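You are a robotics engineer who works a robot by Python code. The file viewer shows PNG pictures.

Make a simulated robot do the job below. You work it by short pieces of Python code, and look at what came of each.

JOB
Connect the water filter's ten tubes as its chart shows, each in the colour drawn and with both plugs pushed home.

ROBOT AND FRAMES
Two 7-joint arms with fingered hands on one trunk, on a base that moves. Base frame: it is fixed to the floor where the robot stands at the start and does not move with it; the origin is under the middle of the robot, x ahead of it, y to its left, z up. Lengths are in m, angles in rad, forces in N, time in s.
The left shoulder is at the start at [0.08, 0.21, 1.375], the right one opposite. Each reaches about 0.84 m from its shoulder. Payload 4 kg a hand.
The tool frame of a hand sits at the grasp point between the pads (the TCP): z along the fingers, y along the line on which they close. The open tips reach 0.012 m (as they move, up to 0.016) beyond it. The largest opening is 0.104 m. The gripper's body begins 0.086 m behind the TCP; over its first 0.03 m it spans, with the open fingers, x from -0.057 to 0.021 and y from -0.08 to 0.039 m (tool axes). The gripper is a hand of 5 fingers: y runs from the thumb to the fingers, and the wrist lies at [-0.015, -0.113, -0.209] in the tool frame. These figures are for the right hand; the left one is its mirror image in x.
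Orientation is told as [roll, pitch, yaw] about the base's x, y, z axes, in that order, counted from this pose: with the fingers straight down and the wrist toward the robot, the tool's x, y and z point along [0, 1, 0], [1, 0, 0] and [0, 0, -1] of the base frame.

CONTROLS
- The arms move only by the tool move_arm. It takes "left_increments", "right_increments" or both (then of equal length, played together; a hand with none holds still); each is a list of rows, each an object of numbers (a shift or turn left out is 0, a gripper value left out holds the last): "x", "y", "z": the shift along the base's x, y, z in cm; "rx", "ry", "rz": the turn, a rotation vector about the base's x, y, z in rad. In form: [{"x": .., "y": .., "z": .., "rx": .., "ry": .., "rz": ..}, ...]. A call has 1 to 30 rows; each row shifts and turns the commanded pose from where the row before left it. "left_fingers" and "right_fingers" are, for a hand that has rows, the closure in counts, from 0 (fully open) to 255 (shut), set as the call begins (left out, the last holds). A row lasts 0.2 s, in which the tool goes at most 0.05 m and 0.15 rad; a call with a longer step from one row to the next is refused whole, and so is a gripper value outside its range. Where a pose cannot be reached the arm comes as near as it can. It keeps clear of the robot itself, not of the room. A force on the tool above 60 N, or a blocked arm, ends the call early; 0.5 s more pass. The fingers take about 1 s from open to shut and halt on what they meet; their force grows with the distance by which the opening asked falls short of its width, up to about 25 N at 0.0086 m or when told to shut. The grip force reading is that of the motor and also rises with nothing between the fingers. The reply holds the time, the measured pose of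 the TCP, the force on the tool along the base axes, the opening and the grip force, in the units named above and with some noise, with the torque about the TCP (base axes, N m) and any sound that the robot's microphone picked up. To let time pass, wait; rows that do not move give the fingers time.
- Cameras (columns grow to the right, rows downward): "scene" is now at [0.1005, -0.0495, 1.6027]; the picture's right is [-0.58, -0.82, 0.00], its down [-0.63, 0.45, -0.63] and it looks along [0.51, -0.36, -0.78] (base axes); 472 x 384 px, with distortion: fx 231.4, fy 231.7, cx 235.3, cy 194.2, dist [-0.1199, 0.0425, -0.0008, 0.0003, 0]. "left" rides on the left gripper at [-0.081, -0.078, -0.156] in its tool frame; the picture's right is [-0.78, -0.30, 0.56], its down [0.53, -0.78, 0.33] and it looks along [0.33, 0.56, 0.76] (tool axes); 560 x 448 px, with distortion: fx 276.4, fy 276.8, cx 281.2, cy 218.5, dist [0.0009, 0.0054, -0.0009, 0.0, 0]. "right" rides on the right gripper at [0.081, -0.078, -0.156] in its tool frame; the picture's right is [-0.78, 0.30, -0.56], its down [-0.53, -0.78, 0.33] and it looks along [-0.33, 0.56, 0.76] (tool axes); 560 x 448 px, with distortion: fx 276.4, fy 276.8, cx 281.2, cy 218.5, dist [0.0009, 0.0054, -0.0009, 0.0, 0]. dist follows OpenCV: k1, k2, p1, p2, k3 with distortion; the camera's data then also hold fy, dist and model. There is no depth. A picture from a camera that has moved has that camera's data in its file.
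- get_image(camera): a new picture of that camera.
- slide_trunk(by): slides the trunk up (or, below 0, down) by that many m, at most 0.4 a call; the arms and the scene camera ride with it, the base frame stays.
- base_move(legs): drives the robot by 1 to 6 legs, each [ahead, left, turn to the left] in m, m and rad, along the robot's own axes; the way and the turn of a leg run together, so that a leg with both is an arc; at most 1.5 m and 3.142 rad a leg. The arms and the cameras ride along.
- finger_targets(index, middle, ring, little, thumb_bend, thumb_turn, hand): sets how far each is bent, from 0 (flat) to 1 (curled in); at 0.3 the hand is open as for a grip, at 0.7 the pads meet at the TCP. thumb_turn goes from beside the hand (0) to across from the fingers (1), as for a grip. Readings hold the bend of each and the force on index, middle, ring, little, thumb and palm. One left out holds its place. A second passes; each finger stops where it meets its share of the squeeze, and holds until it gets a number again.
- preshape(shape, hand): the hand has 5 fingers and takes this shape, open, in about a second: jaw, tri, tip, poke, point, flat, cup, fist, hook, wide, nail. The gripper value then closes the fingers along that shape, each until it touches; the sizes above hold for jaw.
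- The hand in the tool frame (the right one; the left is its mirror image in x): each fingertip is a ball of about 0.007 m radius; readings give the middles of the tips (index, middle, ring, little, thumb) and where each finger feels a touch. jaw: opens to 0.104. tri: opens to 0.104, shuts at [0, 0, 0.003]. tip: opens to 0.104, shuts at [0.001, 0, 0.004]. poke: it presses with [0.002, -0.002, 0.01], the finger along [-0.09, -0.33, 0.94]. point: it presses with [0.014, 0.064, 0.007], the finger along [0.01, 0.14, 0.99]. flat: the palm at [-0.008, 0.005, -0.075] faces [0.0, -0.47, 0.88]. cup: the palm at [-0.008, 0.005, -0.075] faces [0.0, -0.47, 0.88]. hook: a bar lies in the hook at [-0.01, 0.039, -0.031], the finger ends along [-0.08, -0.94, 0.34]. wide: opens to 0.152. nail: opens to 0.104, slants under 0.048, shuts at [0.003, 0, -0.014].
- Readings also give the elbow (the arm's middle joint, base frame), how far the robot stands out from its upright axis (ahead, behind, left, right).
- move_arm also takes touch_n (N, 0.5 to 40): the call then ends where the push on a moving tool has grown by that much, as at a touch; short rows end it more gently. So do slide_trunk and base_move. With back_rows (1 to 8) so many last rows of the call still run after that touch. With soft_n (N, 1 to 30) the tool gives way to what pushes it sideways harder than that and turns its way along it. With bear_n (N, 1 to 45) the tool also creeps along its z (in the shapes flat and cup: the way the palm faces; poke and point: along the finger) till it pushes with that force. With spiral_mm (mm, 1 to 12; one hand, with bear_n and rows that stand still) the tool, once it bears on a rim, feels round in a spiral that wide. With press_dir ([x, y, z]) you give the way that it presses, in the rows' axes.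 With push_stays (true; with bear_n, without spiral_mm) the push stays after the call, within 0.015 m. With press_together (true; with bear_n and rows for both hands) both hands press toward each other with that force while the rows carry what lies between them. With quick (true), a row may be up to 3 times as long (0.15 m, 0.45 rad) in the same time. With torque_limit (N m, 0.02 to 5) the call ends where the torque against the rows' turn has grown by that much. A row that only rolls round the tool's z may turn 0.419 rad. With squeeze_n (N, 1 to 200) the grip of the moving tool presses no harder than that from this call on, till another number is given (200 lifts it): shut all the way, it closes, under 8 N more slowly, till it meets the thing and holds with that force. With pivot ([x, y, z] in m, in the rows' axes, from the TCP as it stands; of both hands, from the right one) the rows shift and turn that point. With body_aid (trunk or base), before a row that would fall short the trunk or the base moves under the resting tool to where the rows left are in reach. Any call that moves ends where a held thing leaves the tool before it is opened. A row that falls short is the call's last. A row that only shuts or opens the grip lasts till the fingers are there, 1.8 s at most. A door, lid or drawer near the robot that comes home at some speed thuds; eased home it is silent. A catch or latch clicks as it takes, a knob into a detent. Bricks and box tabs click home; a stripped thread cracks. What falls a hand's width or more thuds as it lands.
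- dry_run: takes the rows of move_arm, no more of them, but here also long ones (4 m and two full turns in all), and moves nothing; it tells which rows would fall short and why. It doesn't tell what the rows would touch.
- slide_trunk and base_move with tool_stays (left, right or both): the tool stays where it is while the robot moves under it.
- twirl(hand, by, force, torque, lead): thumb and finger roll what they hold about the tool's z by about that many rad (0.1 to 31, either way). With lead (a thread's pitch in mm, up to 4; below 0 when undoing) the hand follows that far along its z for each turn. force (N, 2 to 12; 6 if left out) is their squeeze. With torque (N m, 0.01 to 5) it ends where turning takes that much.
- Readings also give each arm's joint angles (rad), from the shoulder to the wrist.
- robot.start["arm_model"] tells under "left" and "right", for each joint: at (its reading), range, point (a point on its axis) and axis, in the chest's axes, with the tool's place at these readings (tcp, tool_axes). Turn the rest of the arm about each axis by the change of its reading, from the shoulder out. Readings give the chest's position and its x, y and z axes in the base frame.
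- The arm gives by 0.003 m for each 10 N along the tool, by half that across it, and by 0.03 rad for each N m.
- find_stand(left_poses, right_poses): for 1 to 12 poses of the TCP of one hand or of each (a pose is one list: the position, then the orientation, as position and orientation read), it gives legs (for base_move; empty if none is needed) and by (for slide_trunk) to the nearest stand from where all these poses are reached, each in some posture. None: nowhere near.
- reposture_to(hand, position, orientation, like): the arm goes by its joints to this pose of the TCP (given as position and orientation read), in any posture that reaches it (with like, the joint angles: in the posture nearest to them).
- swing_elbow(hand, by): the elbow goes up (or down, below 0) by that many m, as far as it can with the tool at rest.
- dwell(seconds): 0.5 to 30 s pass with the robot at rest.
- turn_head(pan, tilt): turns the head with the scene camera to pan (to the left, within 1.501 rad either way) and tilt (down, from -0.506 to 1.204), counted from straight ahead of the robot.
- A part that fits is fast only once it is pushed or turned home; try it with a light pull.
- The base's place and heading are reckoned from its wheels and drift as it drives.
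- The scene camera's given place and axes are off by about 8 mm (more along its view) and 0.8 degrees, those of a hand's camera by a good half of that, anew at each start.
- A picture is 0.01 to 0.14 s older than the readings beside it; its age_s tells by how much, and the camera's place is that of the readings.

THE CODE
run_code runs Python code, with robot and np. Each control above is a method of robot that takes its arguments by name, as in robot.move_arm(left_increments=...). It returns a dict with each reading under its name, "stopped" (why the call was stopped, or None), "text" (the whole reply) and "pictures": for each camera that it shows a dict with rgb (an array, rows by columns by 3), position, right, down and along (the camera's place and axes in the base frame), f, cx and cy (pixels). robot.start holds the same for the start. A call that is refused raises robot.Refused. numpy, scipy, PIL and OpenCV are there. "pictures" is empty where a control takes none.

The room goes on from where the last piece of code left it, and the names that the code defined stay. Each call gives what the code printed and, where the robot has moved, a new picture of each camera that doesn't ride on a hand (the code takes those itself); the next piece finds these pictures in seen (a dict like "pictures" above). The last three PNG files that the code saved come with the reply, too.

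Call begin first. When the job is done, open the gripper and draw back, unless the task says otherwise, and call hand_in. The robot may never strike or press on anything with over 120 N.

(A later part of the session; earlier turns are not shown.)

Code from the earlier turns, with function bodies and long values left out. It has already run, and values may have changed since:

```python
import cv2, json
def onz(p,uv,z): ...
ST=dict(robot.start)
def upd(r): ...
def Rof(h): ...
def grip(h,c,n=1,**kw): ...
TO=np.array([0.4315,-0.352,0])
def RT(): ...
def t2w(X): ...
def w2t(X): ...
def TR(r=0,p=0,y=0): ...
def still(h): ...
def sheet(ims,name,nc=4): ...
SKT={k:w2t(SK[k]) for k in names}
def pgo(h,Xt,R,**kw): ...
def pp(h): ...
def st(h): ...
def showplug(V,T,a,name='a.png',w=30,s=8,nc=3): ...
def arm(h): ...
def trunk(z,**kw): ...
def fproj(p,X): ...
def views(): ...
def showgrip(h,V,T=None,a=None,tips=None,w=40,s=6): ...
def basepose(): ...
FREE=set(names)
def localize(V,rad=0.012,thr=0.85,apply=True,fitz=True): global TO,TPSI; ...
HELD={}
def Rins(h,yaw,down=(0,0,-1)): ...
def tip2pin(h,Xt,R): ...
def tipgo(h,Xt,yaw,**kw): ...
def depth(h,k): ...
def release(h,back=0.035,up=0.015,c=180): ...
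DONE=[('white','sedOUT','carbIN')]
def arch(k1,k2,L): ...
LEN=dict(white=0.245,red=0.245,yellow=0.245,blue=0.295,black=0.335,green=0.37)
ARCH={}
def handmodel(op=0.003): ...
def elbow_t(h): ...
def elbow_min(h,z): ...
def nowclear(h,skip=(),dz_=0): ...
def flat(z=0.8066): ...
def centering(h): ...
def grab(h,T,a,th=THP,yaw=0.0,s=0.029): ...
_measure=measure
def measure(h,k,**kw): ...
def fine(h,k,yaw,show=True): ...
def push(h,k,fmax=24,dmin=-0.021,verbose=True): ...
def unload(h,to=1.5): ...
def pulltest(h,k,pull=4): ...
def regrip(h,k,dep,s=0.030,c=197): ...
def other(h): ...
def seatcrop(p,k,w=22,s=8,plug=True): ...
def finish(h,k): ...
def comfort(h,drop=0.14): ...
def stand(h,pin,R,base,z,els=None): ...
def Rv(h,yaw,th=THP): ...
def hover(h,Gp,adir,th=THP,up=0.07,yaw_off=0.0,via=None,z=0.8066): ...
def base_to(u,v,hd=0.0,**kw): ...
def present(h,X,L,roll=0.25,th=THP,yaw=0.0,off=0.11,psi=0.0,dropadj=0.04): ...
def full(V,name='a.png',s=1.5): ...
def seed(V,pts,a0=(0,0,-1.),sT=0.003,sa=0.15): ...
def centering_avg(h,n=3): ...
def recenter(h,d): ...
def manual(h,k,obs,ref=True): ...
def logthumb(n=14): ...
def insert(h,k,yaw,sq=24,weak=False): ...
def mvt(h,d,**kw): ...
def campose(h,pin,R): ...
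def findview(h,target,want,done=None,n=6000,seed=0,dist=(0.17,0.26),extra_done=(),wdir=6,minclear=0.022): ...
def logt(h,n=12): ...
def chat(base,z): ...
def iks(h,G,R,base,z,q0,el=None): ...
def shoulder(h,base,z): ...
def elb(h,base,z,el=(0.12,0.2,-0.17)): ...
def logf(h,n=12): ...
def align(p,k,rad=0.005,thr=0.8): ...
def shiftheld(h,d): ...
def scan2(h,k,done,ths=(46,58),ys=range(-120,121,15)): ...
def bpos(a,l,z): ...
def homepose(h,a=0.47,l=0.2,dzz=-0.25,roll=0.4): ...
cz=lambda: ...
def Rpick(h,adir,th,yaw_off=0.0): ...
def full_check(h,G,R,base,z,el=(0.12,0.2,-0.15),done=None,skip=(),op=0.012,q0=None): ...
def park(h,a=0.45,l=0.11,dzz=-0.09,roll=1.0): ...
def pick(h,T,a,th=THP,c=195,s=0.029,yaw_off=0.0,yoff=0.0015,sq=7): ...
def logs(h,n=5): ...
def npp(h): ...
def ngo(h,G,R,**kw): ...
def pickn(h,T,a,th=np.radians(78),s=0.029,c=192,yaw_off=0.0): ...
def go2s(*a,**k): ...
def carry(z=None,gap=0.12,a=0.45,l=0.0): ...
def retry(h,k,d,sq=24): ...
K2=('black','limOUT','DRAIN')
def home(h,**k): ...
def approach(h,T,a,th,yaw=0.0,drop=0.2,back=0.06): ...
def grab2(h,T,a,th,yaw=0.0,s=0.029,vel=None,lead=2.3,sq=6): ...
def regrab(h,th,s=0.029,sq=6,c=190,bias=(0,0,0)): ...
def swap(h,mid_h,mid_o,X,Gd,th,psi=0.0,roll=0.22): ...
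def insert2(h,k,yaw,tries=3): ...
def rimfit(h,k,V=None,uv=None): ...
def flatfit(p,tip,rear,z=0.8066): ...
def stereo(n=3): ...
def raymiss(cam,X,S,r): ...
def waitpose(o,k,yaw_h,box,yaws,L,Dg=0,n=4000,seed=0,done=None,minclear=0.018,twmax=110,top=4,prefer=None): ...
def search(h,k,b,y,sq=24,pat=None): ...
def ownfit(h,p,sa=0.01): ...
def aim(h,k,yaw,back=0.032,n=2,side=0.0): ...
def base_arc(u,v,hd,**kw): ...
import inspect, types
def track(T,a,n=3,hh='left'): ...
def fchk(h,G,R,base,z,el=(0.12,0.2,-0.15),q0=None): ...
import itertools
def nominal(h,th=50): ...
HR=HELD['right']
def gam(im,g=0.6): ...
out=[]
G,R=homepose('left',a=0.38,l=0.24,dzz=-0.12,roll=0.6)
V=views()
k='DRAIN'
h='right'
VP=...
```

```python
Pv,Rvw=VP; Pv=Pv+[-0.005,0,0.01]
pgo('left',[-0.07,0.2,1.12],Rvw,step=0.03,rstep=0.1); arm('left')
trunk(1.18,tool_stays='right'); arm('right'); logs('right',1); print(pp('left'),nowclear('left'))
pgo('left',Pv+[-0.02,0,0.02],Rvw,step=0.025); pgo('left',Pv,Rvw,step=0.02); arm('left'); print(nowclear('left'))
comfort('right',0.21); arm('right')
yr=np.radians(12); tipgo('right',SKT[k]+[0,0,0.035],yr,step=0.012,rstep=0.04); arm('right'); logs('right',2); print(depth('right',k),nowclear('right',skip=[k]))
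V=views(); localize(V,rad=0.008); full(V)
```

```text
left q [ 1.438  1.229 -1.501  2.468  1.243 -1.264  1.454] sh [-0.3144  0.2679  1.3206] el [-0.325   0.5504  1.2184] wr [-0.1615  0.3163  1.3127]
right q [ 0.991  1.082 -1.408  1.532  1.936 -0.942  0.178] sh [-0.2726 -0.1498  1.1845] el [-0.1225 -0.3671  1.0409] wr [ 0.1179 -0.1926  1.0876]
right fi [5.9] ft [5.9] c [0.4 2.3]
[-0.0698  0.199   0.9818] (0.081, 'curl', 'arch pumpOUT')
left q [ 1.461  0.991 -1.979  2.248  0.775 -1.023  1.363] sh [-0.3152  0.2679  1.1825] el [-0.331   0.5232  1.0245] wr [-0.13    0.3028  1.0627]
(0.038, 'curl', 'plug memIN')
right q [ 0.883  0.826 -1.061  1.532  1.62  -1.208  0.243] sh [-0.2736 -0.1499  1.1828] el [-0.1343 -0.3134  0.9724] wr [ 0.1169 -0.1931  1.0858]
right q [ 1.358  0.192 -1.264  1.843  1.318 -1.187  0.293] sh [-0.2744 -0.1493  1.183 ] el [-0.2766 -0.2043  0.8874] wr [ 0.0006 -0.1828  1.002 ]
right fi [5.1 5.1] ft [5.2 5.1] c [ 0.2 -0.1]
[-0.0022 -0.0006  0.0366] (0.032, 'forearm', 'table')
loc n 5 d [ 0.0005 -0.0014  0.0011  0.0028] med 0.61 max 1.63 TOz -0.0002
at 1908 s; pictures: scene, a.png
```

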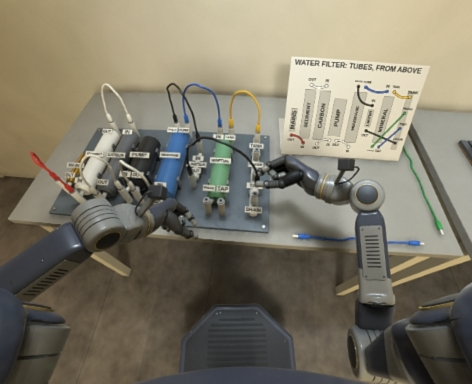

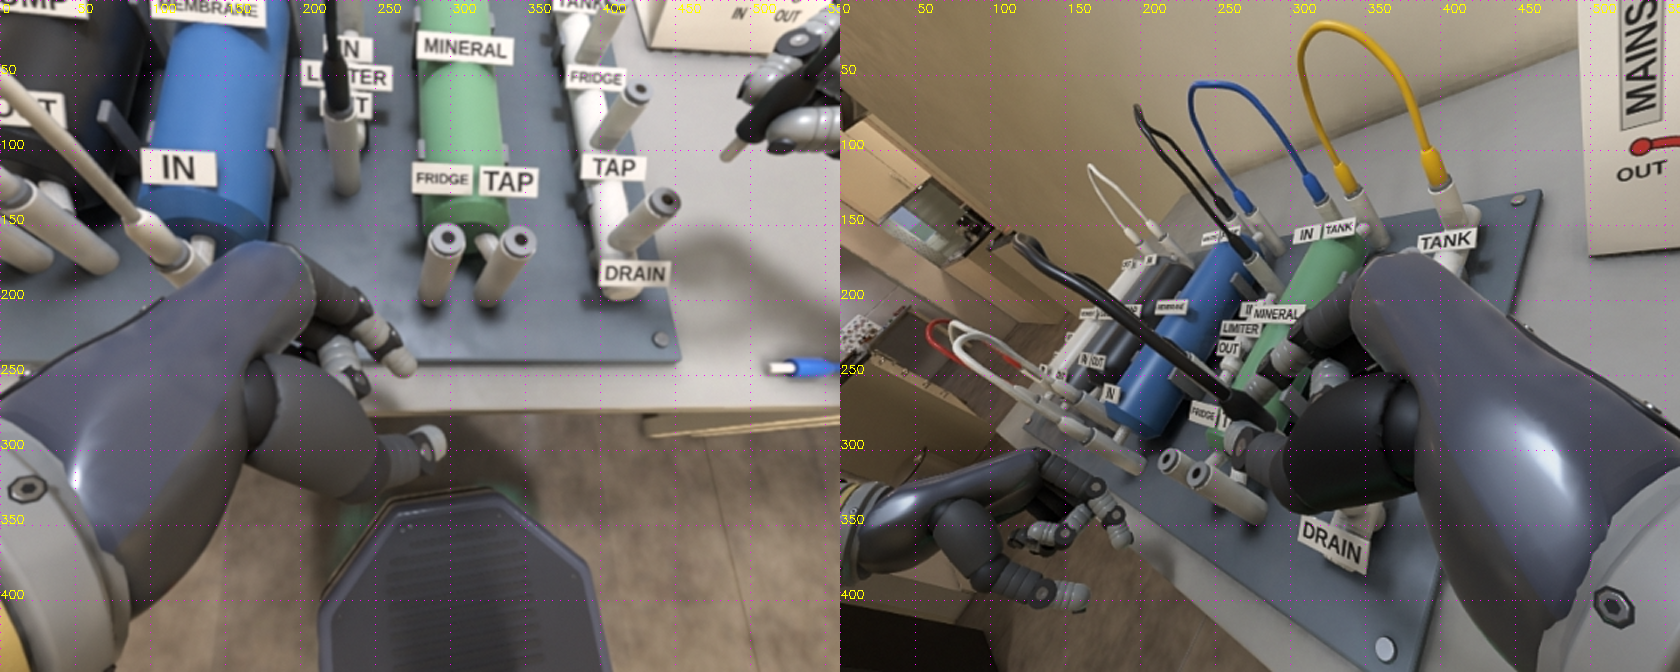

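```python
upd(robot.swing_elbow(hand='right',by=0.05)); arm('right')
tipgo(h,SKT[k]+[0,0,0.014],yr,step=0.008,rstep=0.04); arm('right')
V=measure(h,k,sT=0.003,sa=0.1,n=600); logs(h,1)
```

```text
right q [ 1.464  0.593 -1.677  1.841  1.599 -0.787  0.344] sh [-0.2758 -0.1474  1.1831] el [-0.2609 -0.3175  0.9356] wr [-0.0009 -0.1815  1.0012]
right q [ 1.485  0.555 -1.702  1.777  1.642 -0.789  0.241] sh [-0.2759 -0.1471  1.1827] el [-0.2661 -0.3086  0.9293] wr [ 0.0025 -0.1826  0.9782]
 align left ['minTAP', 'TAP', 'minFR', 'DRAIN'] [ 0.8 -0.2 -1.3]
 align right ['minTAP', 'minFR', 'FRIDGE'] [ 1.1 -0.7 -0.7]
refine [0.0722 0.0419 0.8971] [-0.0378 -0.0155 -0.9992] [np.float64(0.51), np.float64(0.52)]
right tip [-0.0255 -0.0008  0.0124] axis [-0.9527 -0.0292  0.3024] theta 72.4 s_grip 0.0279 off [-0.0001 -0.0017 -0.0004]
offset [-0.2 -2.1 14.4]
right fi [5.6] ft [5.6] c [ 1.2 -0.3]
at 1912 s; pictures: scene, a.png
```

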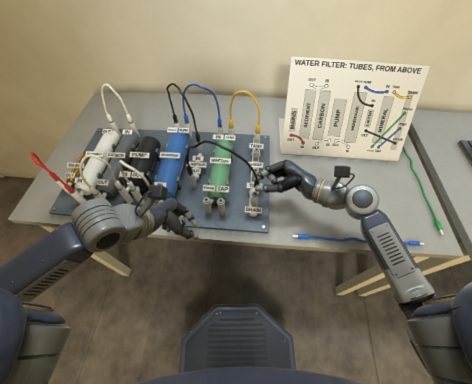

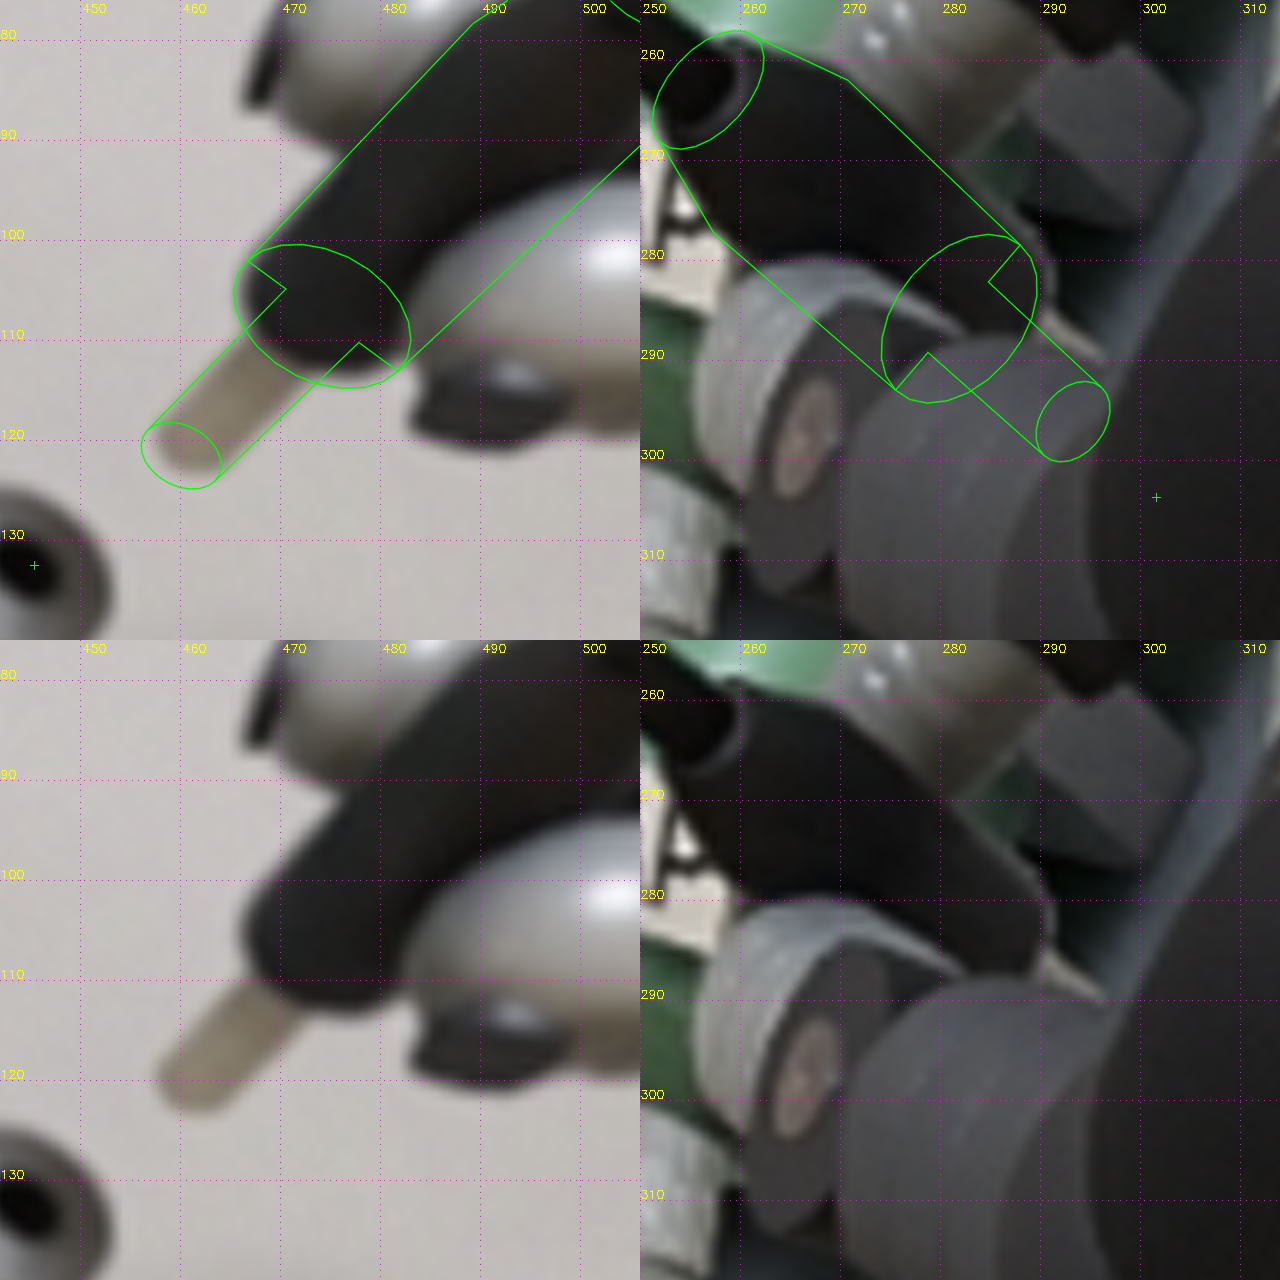

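```python
res=insert2(h,k,yr)
```

```text
align left ['minTAP', 'TAP', 'minFR'] [-0.2 -0.  -0.1]
 align right ['minTAP', 'minFR', 'FRIDGE'] [ 1.2 -0.5 -1. ]
refine [0.0734 0.0445 0.8912] [ 0.0111  0.0427 -0.999 ] [np.float64(0.5), np.float64(0.5)]
right tip [-0.025   0.0006  0.0133] axis [-0.9413 -0.0074  0.3375] theta 70.3 s_grip 0.0273 off [-0.0001 -0.0021 -0.0002]
offset [1.  0.5 8.5]
pre [0.1 0.5 3.2]
push DRAIN rim 2.0/1 1.2/-0 0.7/3 -1.3/5 | lat [-1.1  1. ] [-0.3  0.9]
 align left ['minTAP', 'TAP', 'minFR'] [-0.2 -0.  -0.1]
refine [0.0721 0.043  0.8827] [-0.001  -0.0316 -0.9995] [np.float64(0.53)]
rim offset [-0.3 -1.   0. ]
push DRAIN rim 1.1/-0 0.6/2 -0.7/6 | lat [-0.6  0.3] [-1.   0.3]
 align left ['minTAP', 'TAP', 'minFR'] [-0.2 -0.1 -0.1]
refine [0.0727 0.0441 0.8827] [-0.0089 -0.0211 -0.9997] [np.float64(0.49)]
rim offset [ 0.3  0.2 -0. ]
push DRAIN rim 0.3/2 0.0/4 | lat [0.5 1.5] [-0.4  0. ]
 align left ['minTAP', 'TAP', 'minFR'] [-0.2 -0.1 -0.1]
refine [0.0731 0.0442 0.8827] [-0.0045 -0.0142 -0.9999] [np.float64(0.5)]
rim offset [ 0.7  0.2 -0. ]
push DRAIN rim 0.8/-0 -0.1/4 | lat [-0.7  1.2] [ 0.5 -0.3]
RESULT DRAIN rim
right pp [0.0721 0.0457 0.9099] F [0.4, -0.4, 3.7] gap 0.0073 gf 5.3 ff [6.3, 0.0, 0.1, 0.0, 6.0, 0.0] tips [0.0012, 0.0103, 0.0047] [0.0007, -0.0135, 0.0028] [('right_touch', [[0.0007, 0.0041, 0.004], None, None, None, [0.001, -0.0074, 0.0025]])]
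at 1923 s; pictures: scene, b.png, a.png
```

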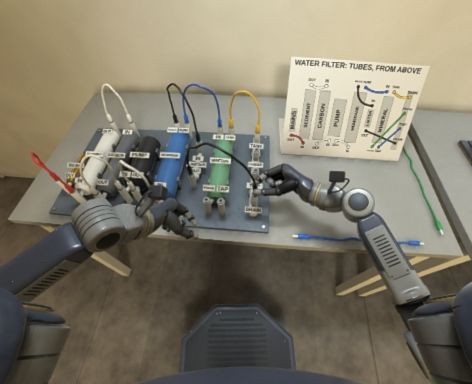

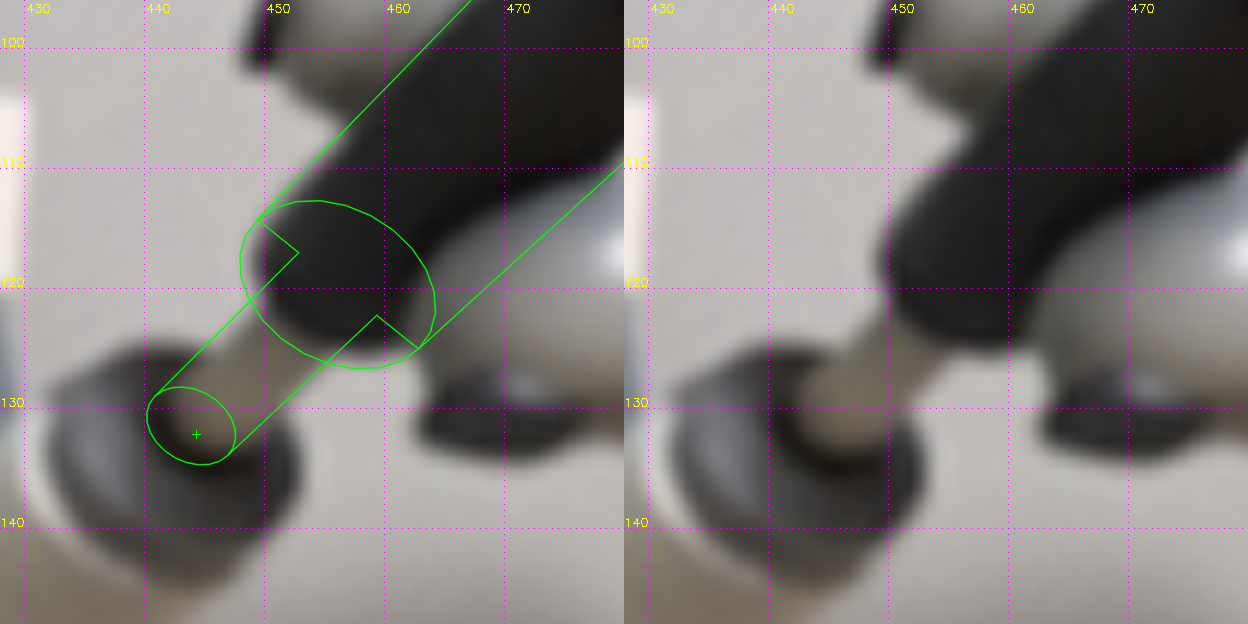

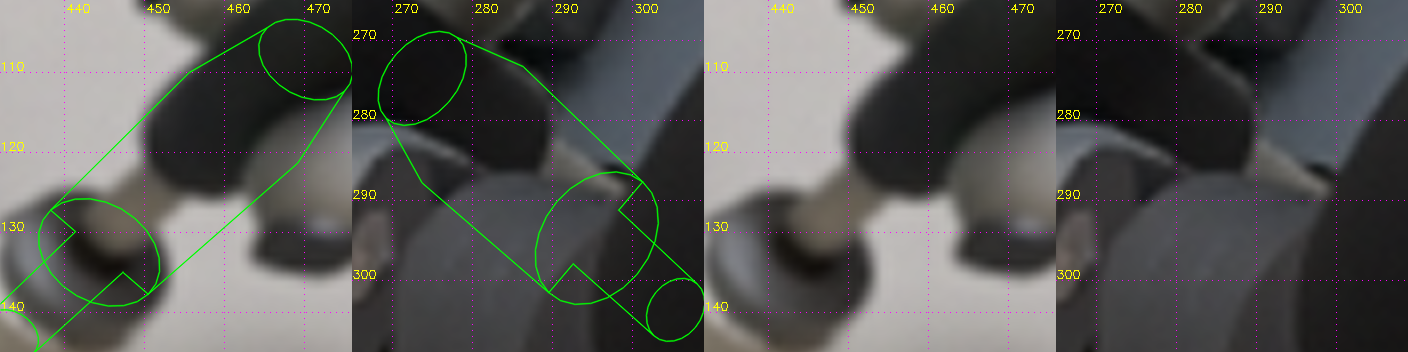

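```python
V=views(); p=V[0]; zs=t2w(SKT[k])[2]
d=(onz(p,(446.3,129.6),zs)-onz(p,(444.4,132.1),zs))@RT(); print(d)
res=retry(h,k,d); print('RESULT',res); st(h)
V=views(); sheet([seatcrop(p,k) for p in V[:2]]+[seatcrop(p,k,plug=False) for p in V[:2]],'a.png',4)
```

```text
[ 0.0025 -0.0023  0.    ]
push DRAIN force 0.4/-0 -0.3/-1 -2.8/0 -3.4/2 -4.3/4 -4.7/6 -6.1/6 | lat [0.1 0.6] [1.3 0. ]
push DRAIN snap -7.5/7 -10.5/6 -11.0/9 -11.9/11 -11.8/12 -12.9/14 -15.6/11 heard: snap | lat [ 0.6 -1.2] [-0.3 -2. ]
pull DRAIN F -5.0 moved mm 1.3 depth -13.5 
push DRAIN force -14.0/-2 -15.6/3 -16.0/6 -15.8/9 -17.2/10 -18.4/13 | lat [ 1.6 -1.2] [ 0.7 -0.8]
RESULT snap
right pp [0.0712 0.0451 0.894 ] F [0.7, -0.1, 0.8] gap 0.0061 gf 24.0 ff [23.1, 0.0, 0.1, 0.1, 22.7, 0.0] tips [0.0008, 0.0083, 0.0036] [0.0014, -0.0122, 0.0031] [('right_touch', [[0.0012, 0.0054, 0.0041], None, None, None, [0.0006, -0.007, 0.002]])]
at 1939 s; pictures: scene, a.png
```

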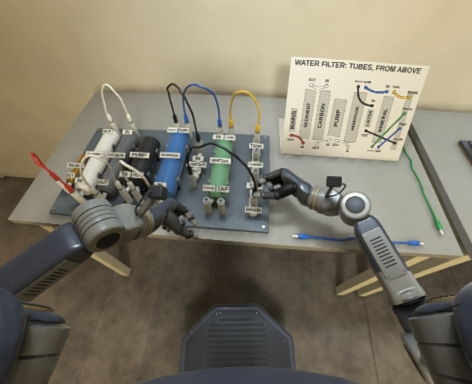

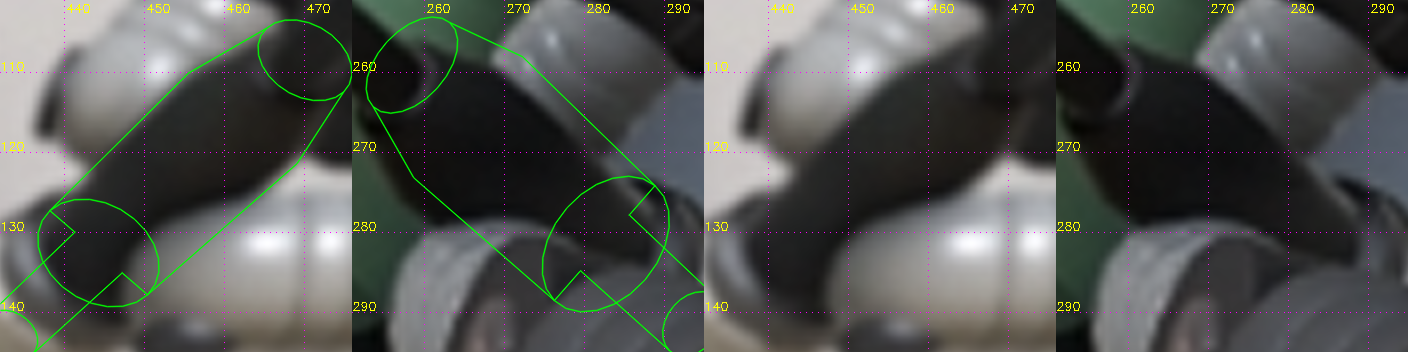

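```python
release('right',back=0.05,up=0.02); FREE.discard('DRAIN'); DONE.append(K2)
pgo('right',[0.06,-0.06,0.97],Rv('right',0.1,np.radians(55)),step=0.02)
pgo('left',[-0.07,0.19,0.93],Rof('left'),step=0.02)
still('left'); V=views(); full(V); VK=V
```

```text
at 1945 s; pictures: scene, a.png
```

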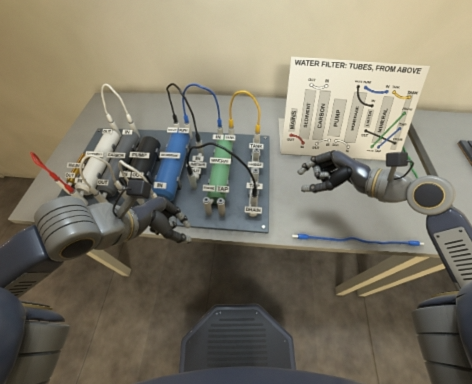

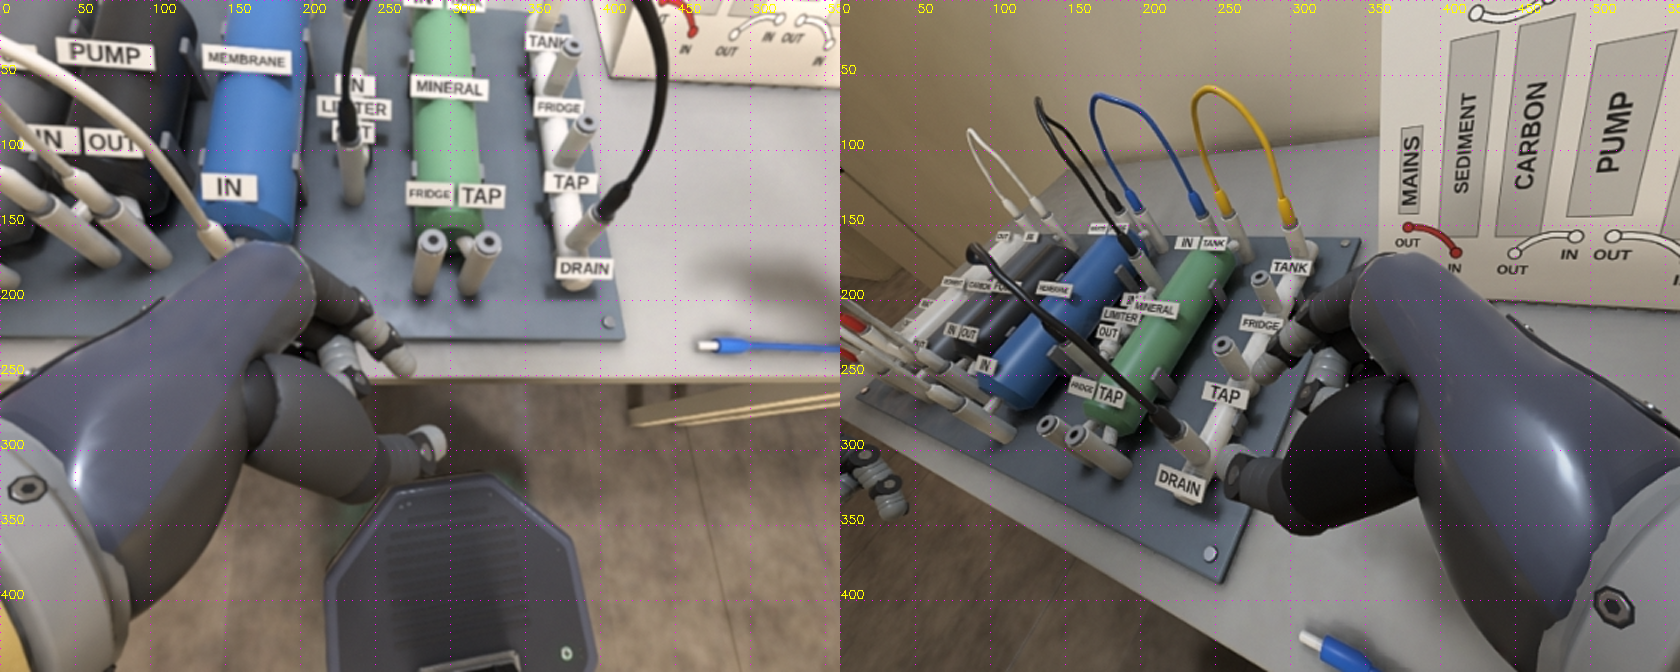

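```python
def showarch(V,items,name='b.png',s=1.5):
    ims=[]
    for p in V:
        im=cv2.resize(p['rgb'],(840,672),interpolation=cv2.INTER_CUBIC); sx=840/p['rgb'].shape[1]; sy=672/p['rgb'].shape[0]
        for c,k1,k2 in items:
            for u in fproj(p,np.array([t2w(x) for x in ARCH.get(k1,arch(k1,k2,LEN[c]))])): cv2.circle(im,(int((u[0]+.5)*sx),int((u[1]+.5)*sy)),2,(255,0,255),-1)
        ims.append(im)
    sheet(ims,name,len(ims))
showarch([VK[1],VK[2]],DONE)
trunk(1.44); print(pp('left'),pp('right'))
home('left'); park('right',a=0.42,l=0.27,dzz=-0.12); arm('left'); arm('right')
base_to(-0.36,-0.27,0.0)
still('left'); V=views(); localize(V,rad=0.015); print(basepose()); full(V)
```

```text
[-0.0682  0.1902  1.1881] [ 0.0601 -0.0598  1.2285]
left q [ 1.34   1.105 -1.522  1.991  1.068 -1.059  0.735] sh [-0.3169  0.2701  1.4384] el [-0.301   0.5378  1.3026] wr [-0.0538  0.3837  1.3775]
right q [ 1.681  1.075 -1.227  1.831  1.97  -1.211  0.354] sh [-0.2762 -0.1479  1.4388] el [-0.2983 -0.4084  1.2903] wr [-0.0298 -0.3726  1.4207]
base [-0.357 -0.273  0.003]
loc n 6 d [ 0.0007 -0.0006 -0.0016 -0.0024] med 0.23 max 0.5 TOz -0.0018
(np.float64(-0.35602579378680077), np.float64(-0.27428244526273954), np.float64(0.003219860361483501))
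at 1956 s; pictures: scene, b.png, a.png
```

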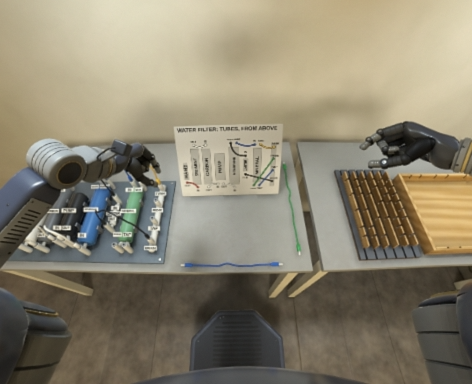

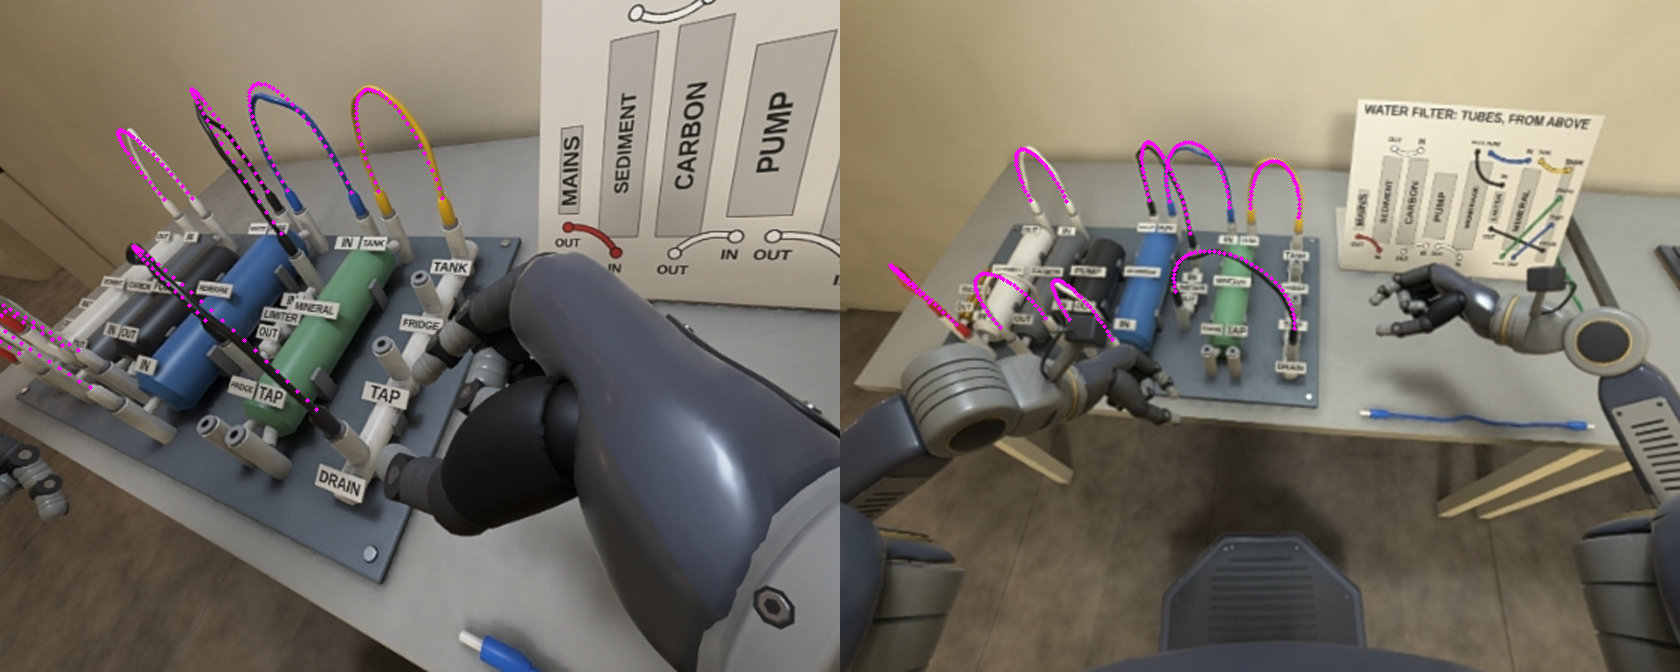

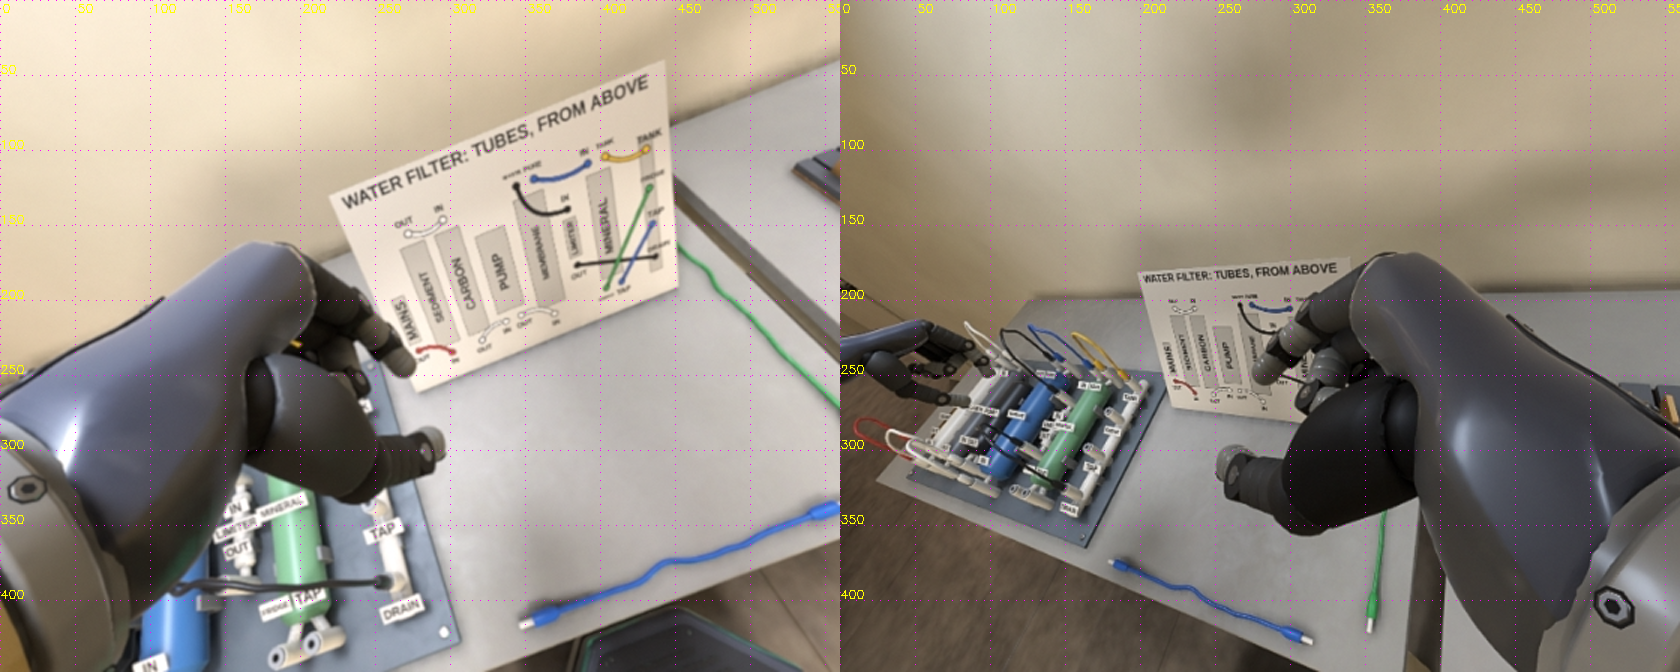

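```python
TO[2]=-0.0005
T,a=flatfit(V[0],(346,418),(373,407)); print(w2t(T),a@RT())
G=w2t(T-a*0.028); ad=a@RT(); ad[2]=0; h='left'; th=np.radians(78); R=Rpick(h,ad,th)
full_check('left',G,R,(-0.356,-0.274,0),1.34)
upd(robot.preshape(shape='nail',hand=h)); grip(h,197,1,squeeze_n=5)
pgo(h,[0.02,-0.10,1.10],R,step=0.03,rstep=0.1); arm(h)
trunk(1.34); print(nowclear(h))
V,T,a=hover(h,G[:2],ad,th,up=0.055)
print(w2t(T),a@RT())
```

```text
refine [-0.0065 -0.0689  0.8066] [-0.0079  1.     -0.0005] [np.float64(0.46)]
[-0.0065 -0.0689  0.8066] [-0.0079  1.     -0.0005]
left [-0.36 -0.27  0.  ] 1.34 [ 0.93  0.88 -2.51  1.71 -0.15 -1.24  1.7 ] e0.000 m0.06 el [-0.14  0.14  1.16] wr [-0.12 -0.13  1.02] (0.035, 'curl', 'table')
left q [ 1.021  0.988 -1.997  2.22   0.188 -1.621  1.199] sh [-0.2772 -0.0651  1.4411] el [-0.1607  0.1624  1.2828] wr [-0.0959 -0.1297  1.3132]
(0.139, 'curl', 'arch limOUT')
clear (0.037, 'curl', 'table')
left q [ 1.129  0.857 -2.438  1.908 -0.157 -1.316  1.449] sh [-0.2763 -0.0654  1.3416] el [-0.188   0.1545  1.1566] wr [-0.1218 -0.1272  1.0747]
now (0.034, 'curl', 'table')
refine [-0.0053 -0.0695  0.8065] [ 0.0203  0.9998 -0.0023] [np.float64(0.49)]
[-0.0053 -0.0695  0.8065] [ 0.0203  0.9998 -0.0023]
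at 1965 s; pictures: scene, a.png
```

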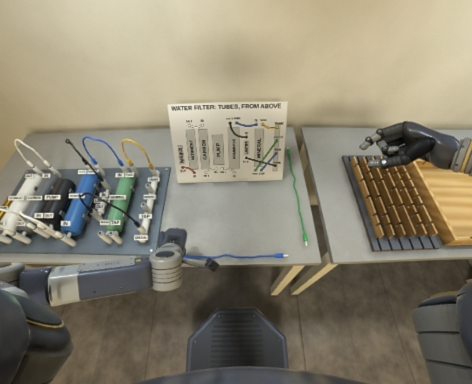

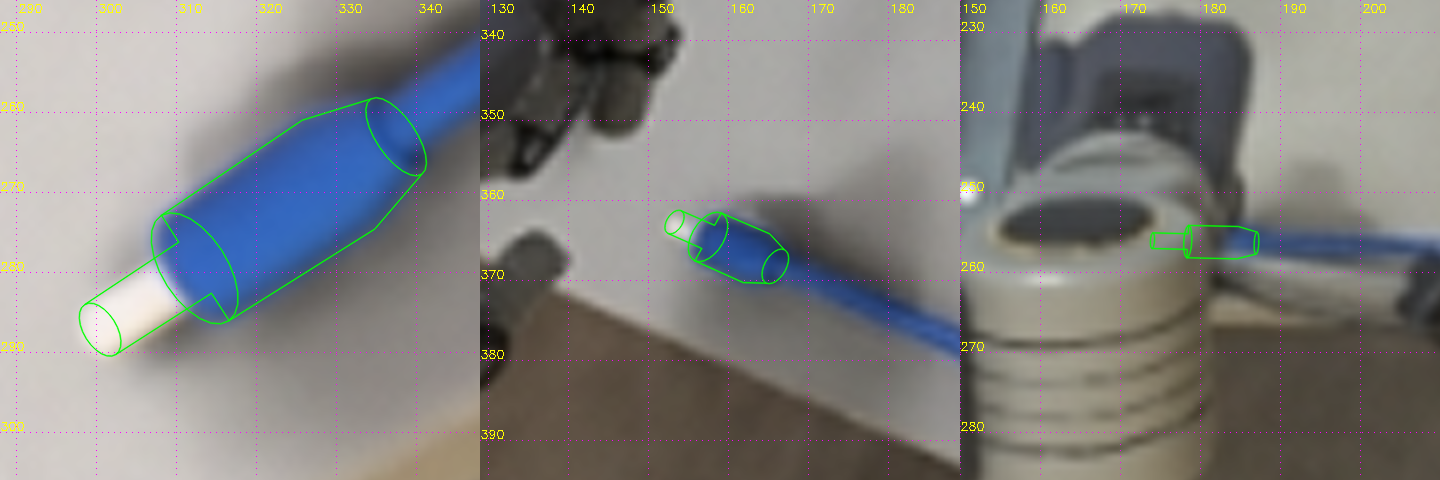

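```python
trunk(cz()-0.025); upd(robot.swing_elbow(hand='left',by=-0.015)); arm(h); print(nowclear(h,dz_=-0.03))
pickn(h,T,a,th,s=0.028,c=199); arm(h)
grip(h,255,1,squeeze_n=11); logs(h,4)
V=views(); sheet(showgrip(h,V),'a.png',3)
```

```text
left q [ 1.229  0.794 -2.436  1.904 -0.199 -1.299  1.351] sh [-0.2785 -0.0649  1.3178] el [-0.2166  0.1512  1.1182] wr [-0.1232 -0.1264  1.05  ]
(0.035, 'curl', 'table')
clear (0.019, 'curl', 'table')
STOPPED stopped in row 17 (left hand): the force on the tool changed by as much as was asked; the commanded pose now lies on the row's line, as far along as the tool got
touch z 0.8083576688946018
left pp [-0.0041 -0.0942  0.7915] F [0.0, 0.3, 0.4] gap 0.0089 gf 2.8 ff [5.9, 0.1, 0.0, 0.0, 4.3, 0.0] tips [-0.0033, 0.0092, -0.0146] [-0.003, -0.0132, -0.0168] [('left_touch', [[-0.0042, 0.0078, -0.0114], None, None, None, [-0.0028, -0.007, -0.0152]])]
left pp [-0.0048 -0.092   0.806 ] F [0.1, 0.5, 0.0] gap 0.008 gf 2.8 ff [2.6, 0.0, 0.0, 0.0, 2.5, 0.0] tips [-0.0026, 0.0107, -0.0128] [-0.0035, -0.0127, -0.015] [('left_touch', [[-0.0031, 0.0042, -0.0137], None, None, None, [-0.0024, -0.0068, -0.0146]])]
left q [ 1.236  0.784 -2.478  1.798 -0.246 -1.19   1.396] sh [-0.2788 -0.0649  1.3178] el [-0.2183  0.1499  1.1164] wr [-0.1222 -0.1175  1.0181]
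left fi [4.6 4.7 4.7 4.6] ft [4.6 4.6 4.6 4.6] c [-0.2  0.3]
at 1977 s; pictures: scene, a.png
```

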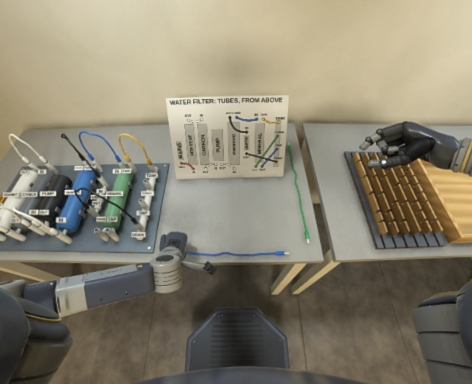

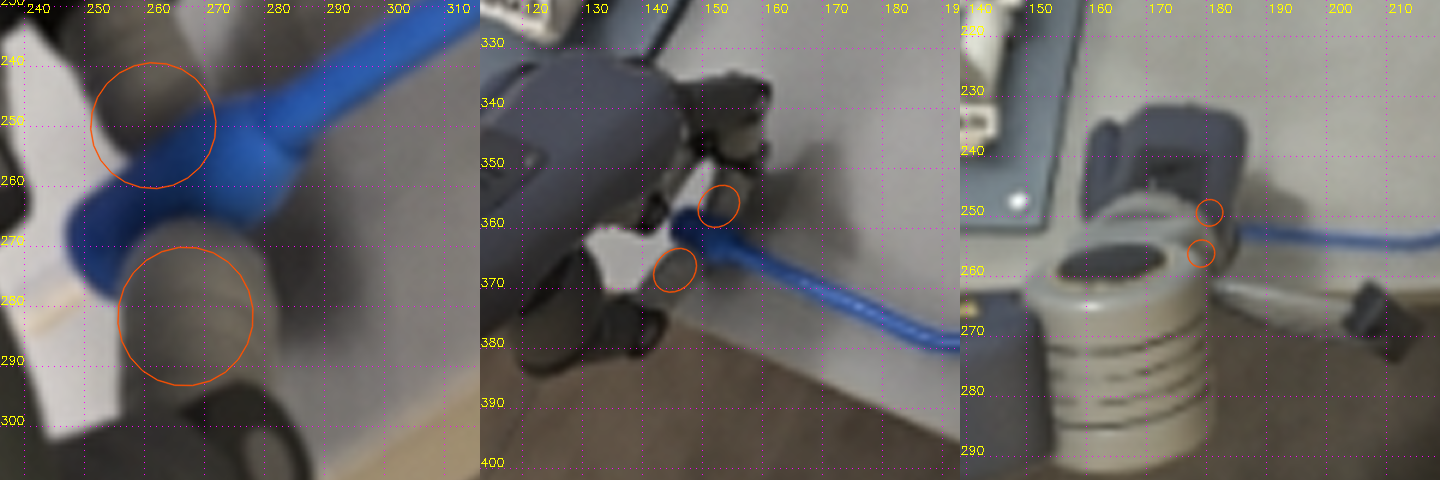

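```python
grip(h,255,1,squeeze_n=12); R=Rof(h)
ngo(h,[0.04,-0.11,0.85],R,step=0.012); ngo(h,[0.10,-0.17,0.96],R,step=0.02); logs(h,1)
trunk(1.455); logs(h,1)
ngo(h,[0.115,-0.215,1.21],TR(0,-0.2,0),step=0.02,rstep=0.06); logs(h,1)
ngo(h,[0.115,-0.215,1.31],TR(0,-0.25,0),step=0.02,rstep=0.06); logs(h,1); arm(h)
o='right'; thg=np.radians(45); grip(o,165,1,squeeze_n=4)
pgo(o,[0.10,-0.43,1.05],Rv(o,0,thg),step=0.035,rstep=0.1); comfort(o,0.21); arm(o)
upd(robot.dwell(seconds=1.0)); logs('left',1); V=views(); full(V)
```

```text
left fi [4.9] ft [4.9] c [-0.9 -1.3]
left fi [4.9] ft [4.9] c [-0.2 -1.4]
left fi [4.9] ft [5.] c [-0.9 -1. ]
left fi [5.] ft [5.] c [-0.1  0.1]
left q [ 0.414  1.082 -1.175  2.091  0.346 -1.852  1.073] sh [-0.2769 -0.0654  1.4564] el [-0.0458  0.0579  1.3087] wr [-0.0444 -0.1945  1.4721]
right q [ 1.669  0.588 -1.862  1.62   1.316 -0.716  0.063] sh [-0.2731 -0.4856  1.4568] el [-0.3081 -0.6544  1.2105] wr [-0.0148 -0.5906  1.1917]
left fi [5.] ft [5.1] c [-0.7 -0.8]
at 1994 s; pictures: scene, a.png
```

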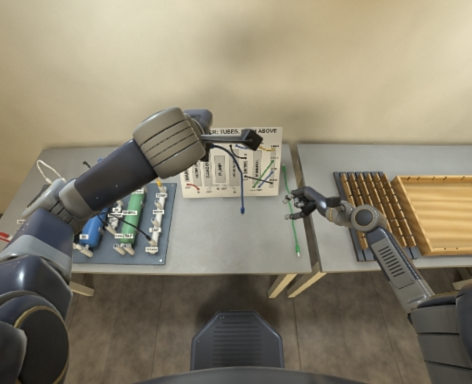

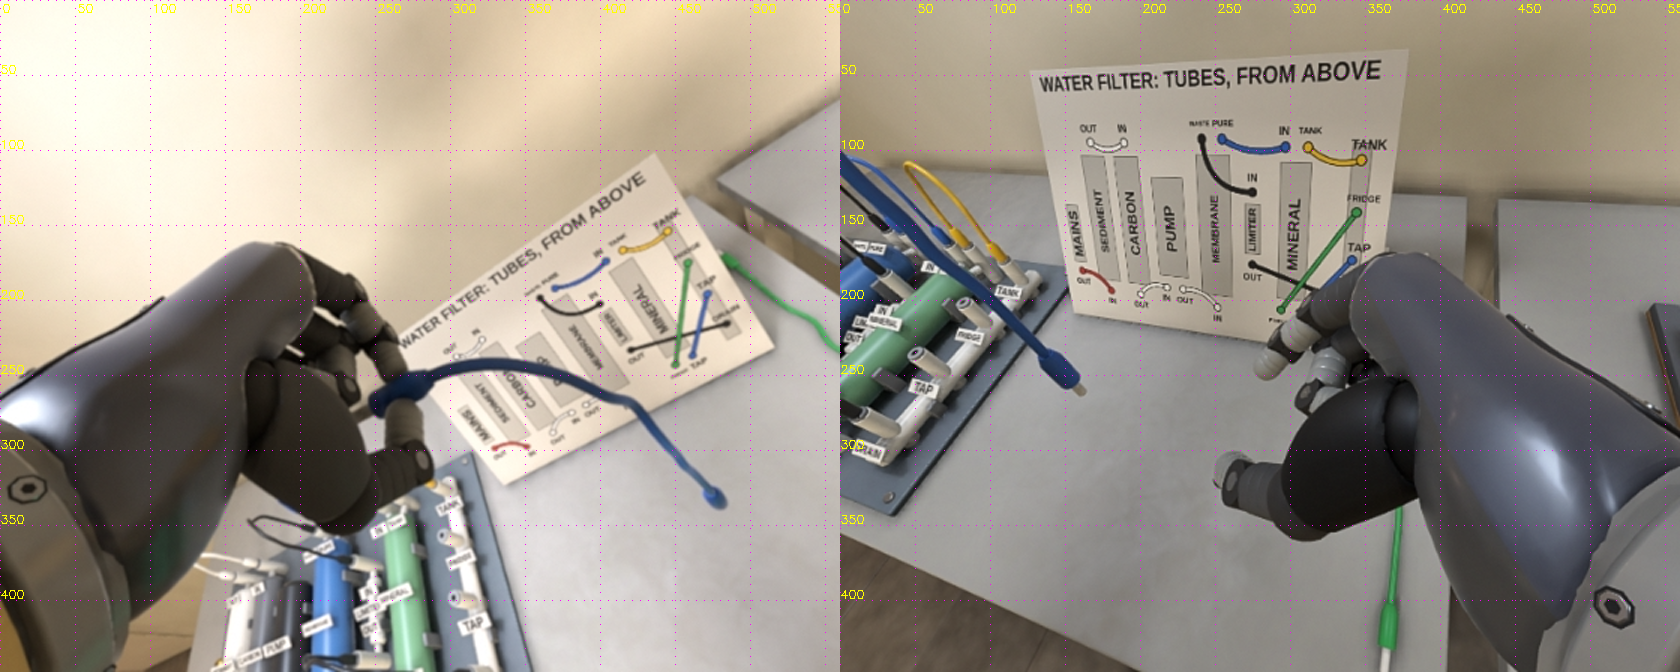

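```python
T,a=seed(V,{0:(476,331),1:(148,246)})
V,T,a=approach(o,T,a,thg,drop=0.22); V,T,a,vel=track(T,a,4); logs('left',1); showplug(V,T,a,w=30,s=6)
```

```text
[ 0.1123 -0.2982  1.0241] [0.0001 0.0001]
refine [ 0.1115 -0.2978  0.9979] [ 0.0126  0.0144 -0.9998] [np.float64(0.57), np.float64(0.65), np.float64(0.59)]
right q [ 1.342  0.738 -2.     1.609  1.065 -0.372  0.574] sh [-0.2728 -0.4856  1.4572] el [-0.2423 -0.6921  1.241 ] wr [-0.0042 -0.5188  1.1803]
refine [ 0.1139 -0.2984  0.9987] [ 0.0219  0.0146 -0.9997] [np.float64(0.56), np.float64(0.63), np.float64(0.58)]
refine [ 0.1139 -0.2983  0.9986] [ 0.0197  0.0135 -0.9997] [np.float64(0.56), np.float64(0.63), np.float64(0.59)]
refine [ 0.1138 -0.2984  0.9987] [ 0.0207  0.0172 -0.9996] [np.float64(0.56), np.float64(0.63), np.float64(0.59)]
refine [ 0.1139 -0.2996  0.9993] [ 0.0366  0.0366 -0.9987] [np.float64(0.56), np.float64(0.62), np.float64(0.6)]
refine [ 0.1139 -0.2998  0.9992] [ 0.039   0.0301 -0.9988] [np.float64(0.56), np.float64(0.62), np.float64(0.59)]
t [1998.8 1999.2 2000.4 2000.7] vel mm/s [ 0.02 -0.83  0.36]
left fi [5.3] ft [5.5] c [ 0.3 -0.3]
at 2002 s; pictures: scene, a.png
```

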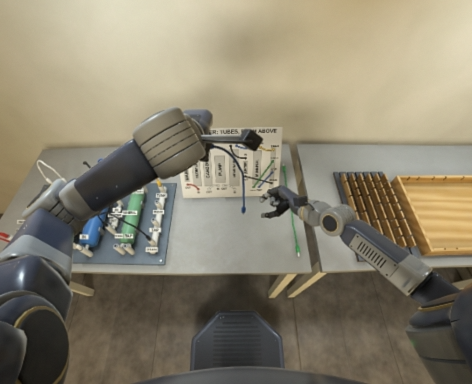

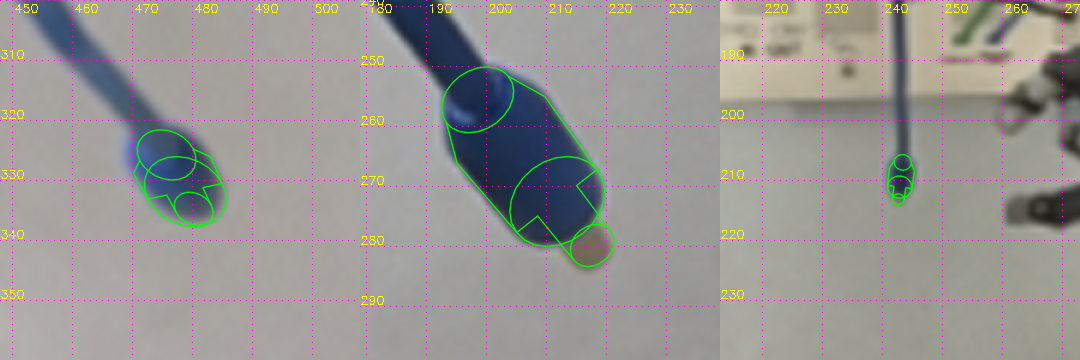

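```python
V=grab2('right',T,a,thg,yaw=0.0); logs('left',1); st('right')
```

```text
refine [ 0.1145 -0.3007  0.9988] [ 0.0779  0.038  -0.9962] [np.float64(0.59), np.float64(0.58), np.float64(0.58)]
adj [-0.0011 -0.001   0.0014] seen drift [ 0.2 -0.3 -0.1]
closed after 2.3 s
right fi [5.9 5.9 6.  5.9 5.9] ft [5.9 5.9 5.9 6.  5.9] c [0.4 0.2]
left fi [5.1] ft [5.2] c [ 0.6 -1.5]
right pp [ 0.1133 -0.3012  1.0298] F [0.4, -0.5, 0.5] gap 0.007 gf 6.2 ff [5.9, 0.1, 0.0, 0.0, 6.0, 0.0] tips [0.0014, 0.0089, 0.0042] [0.0008, -0.0138, 0.0033] [('right_touch', [[0.0009, 0.0049, 0.0044], None, None, None, [0.0011, -0.0078, 0.0031]])]
at 2010 s; pictures: scene, a.png
```

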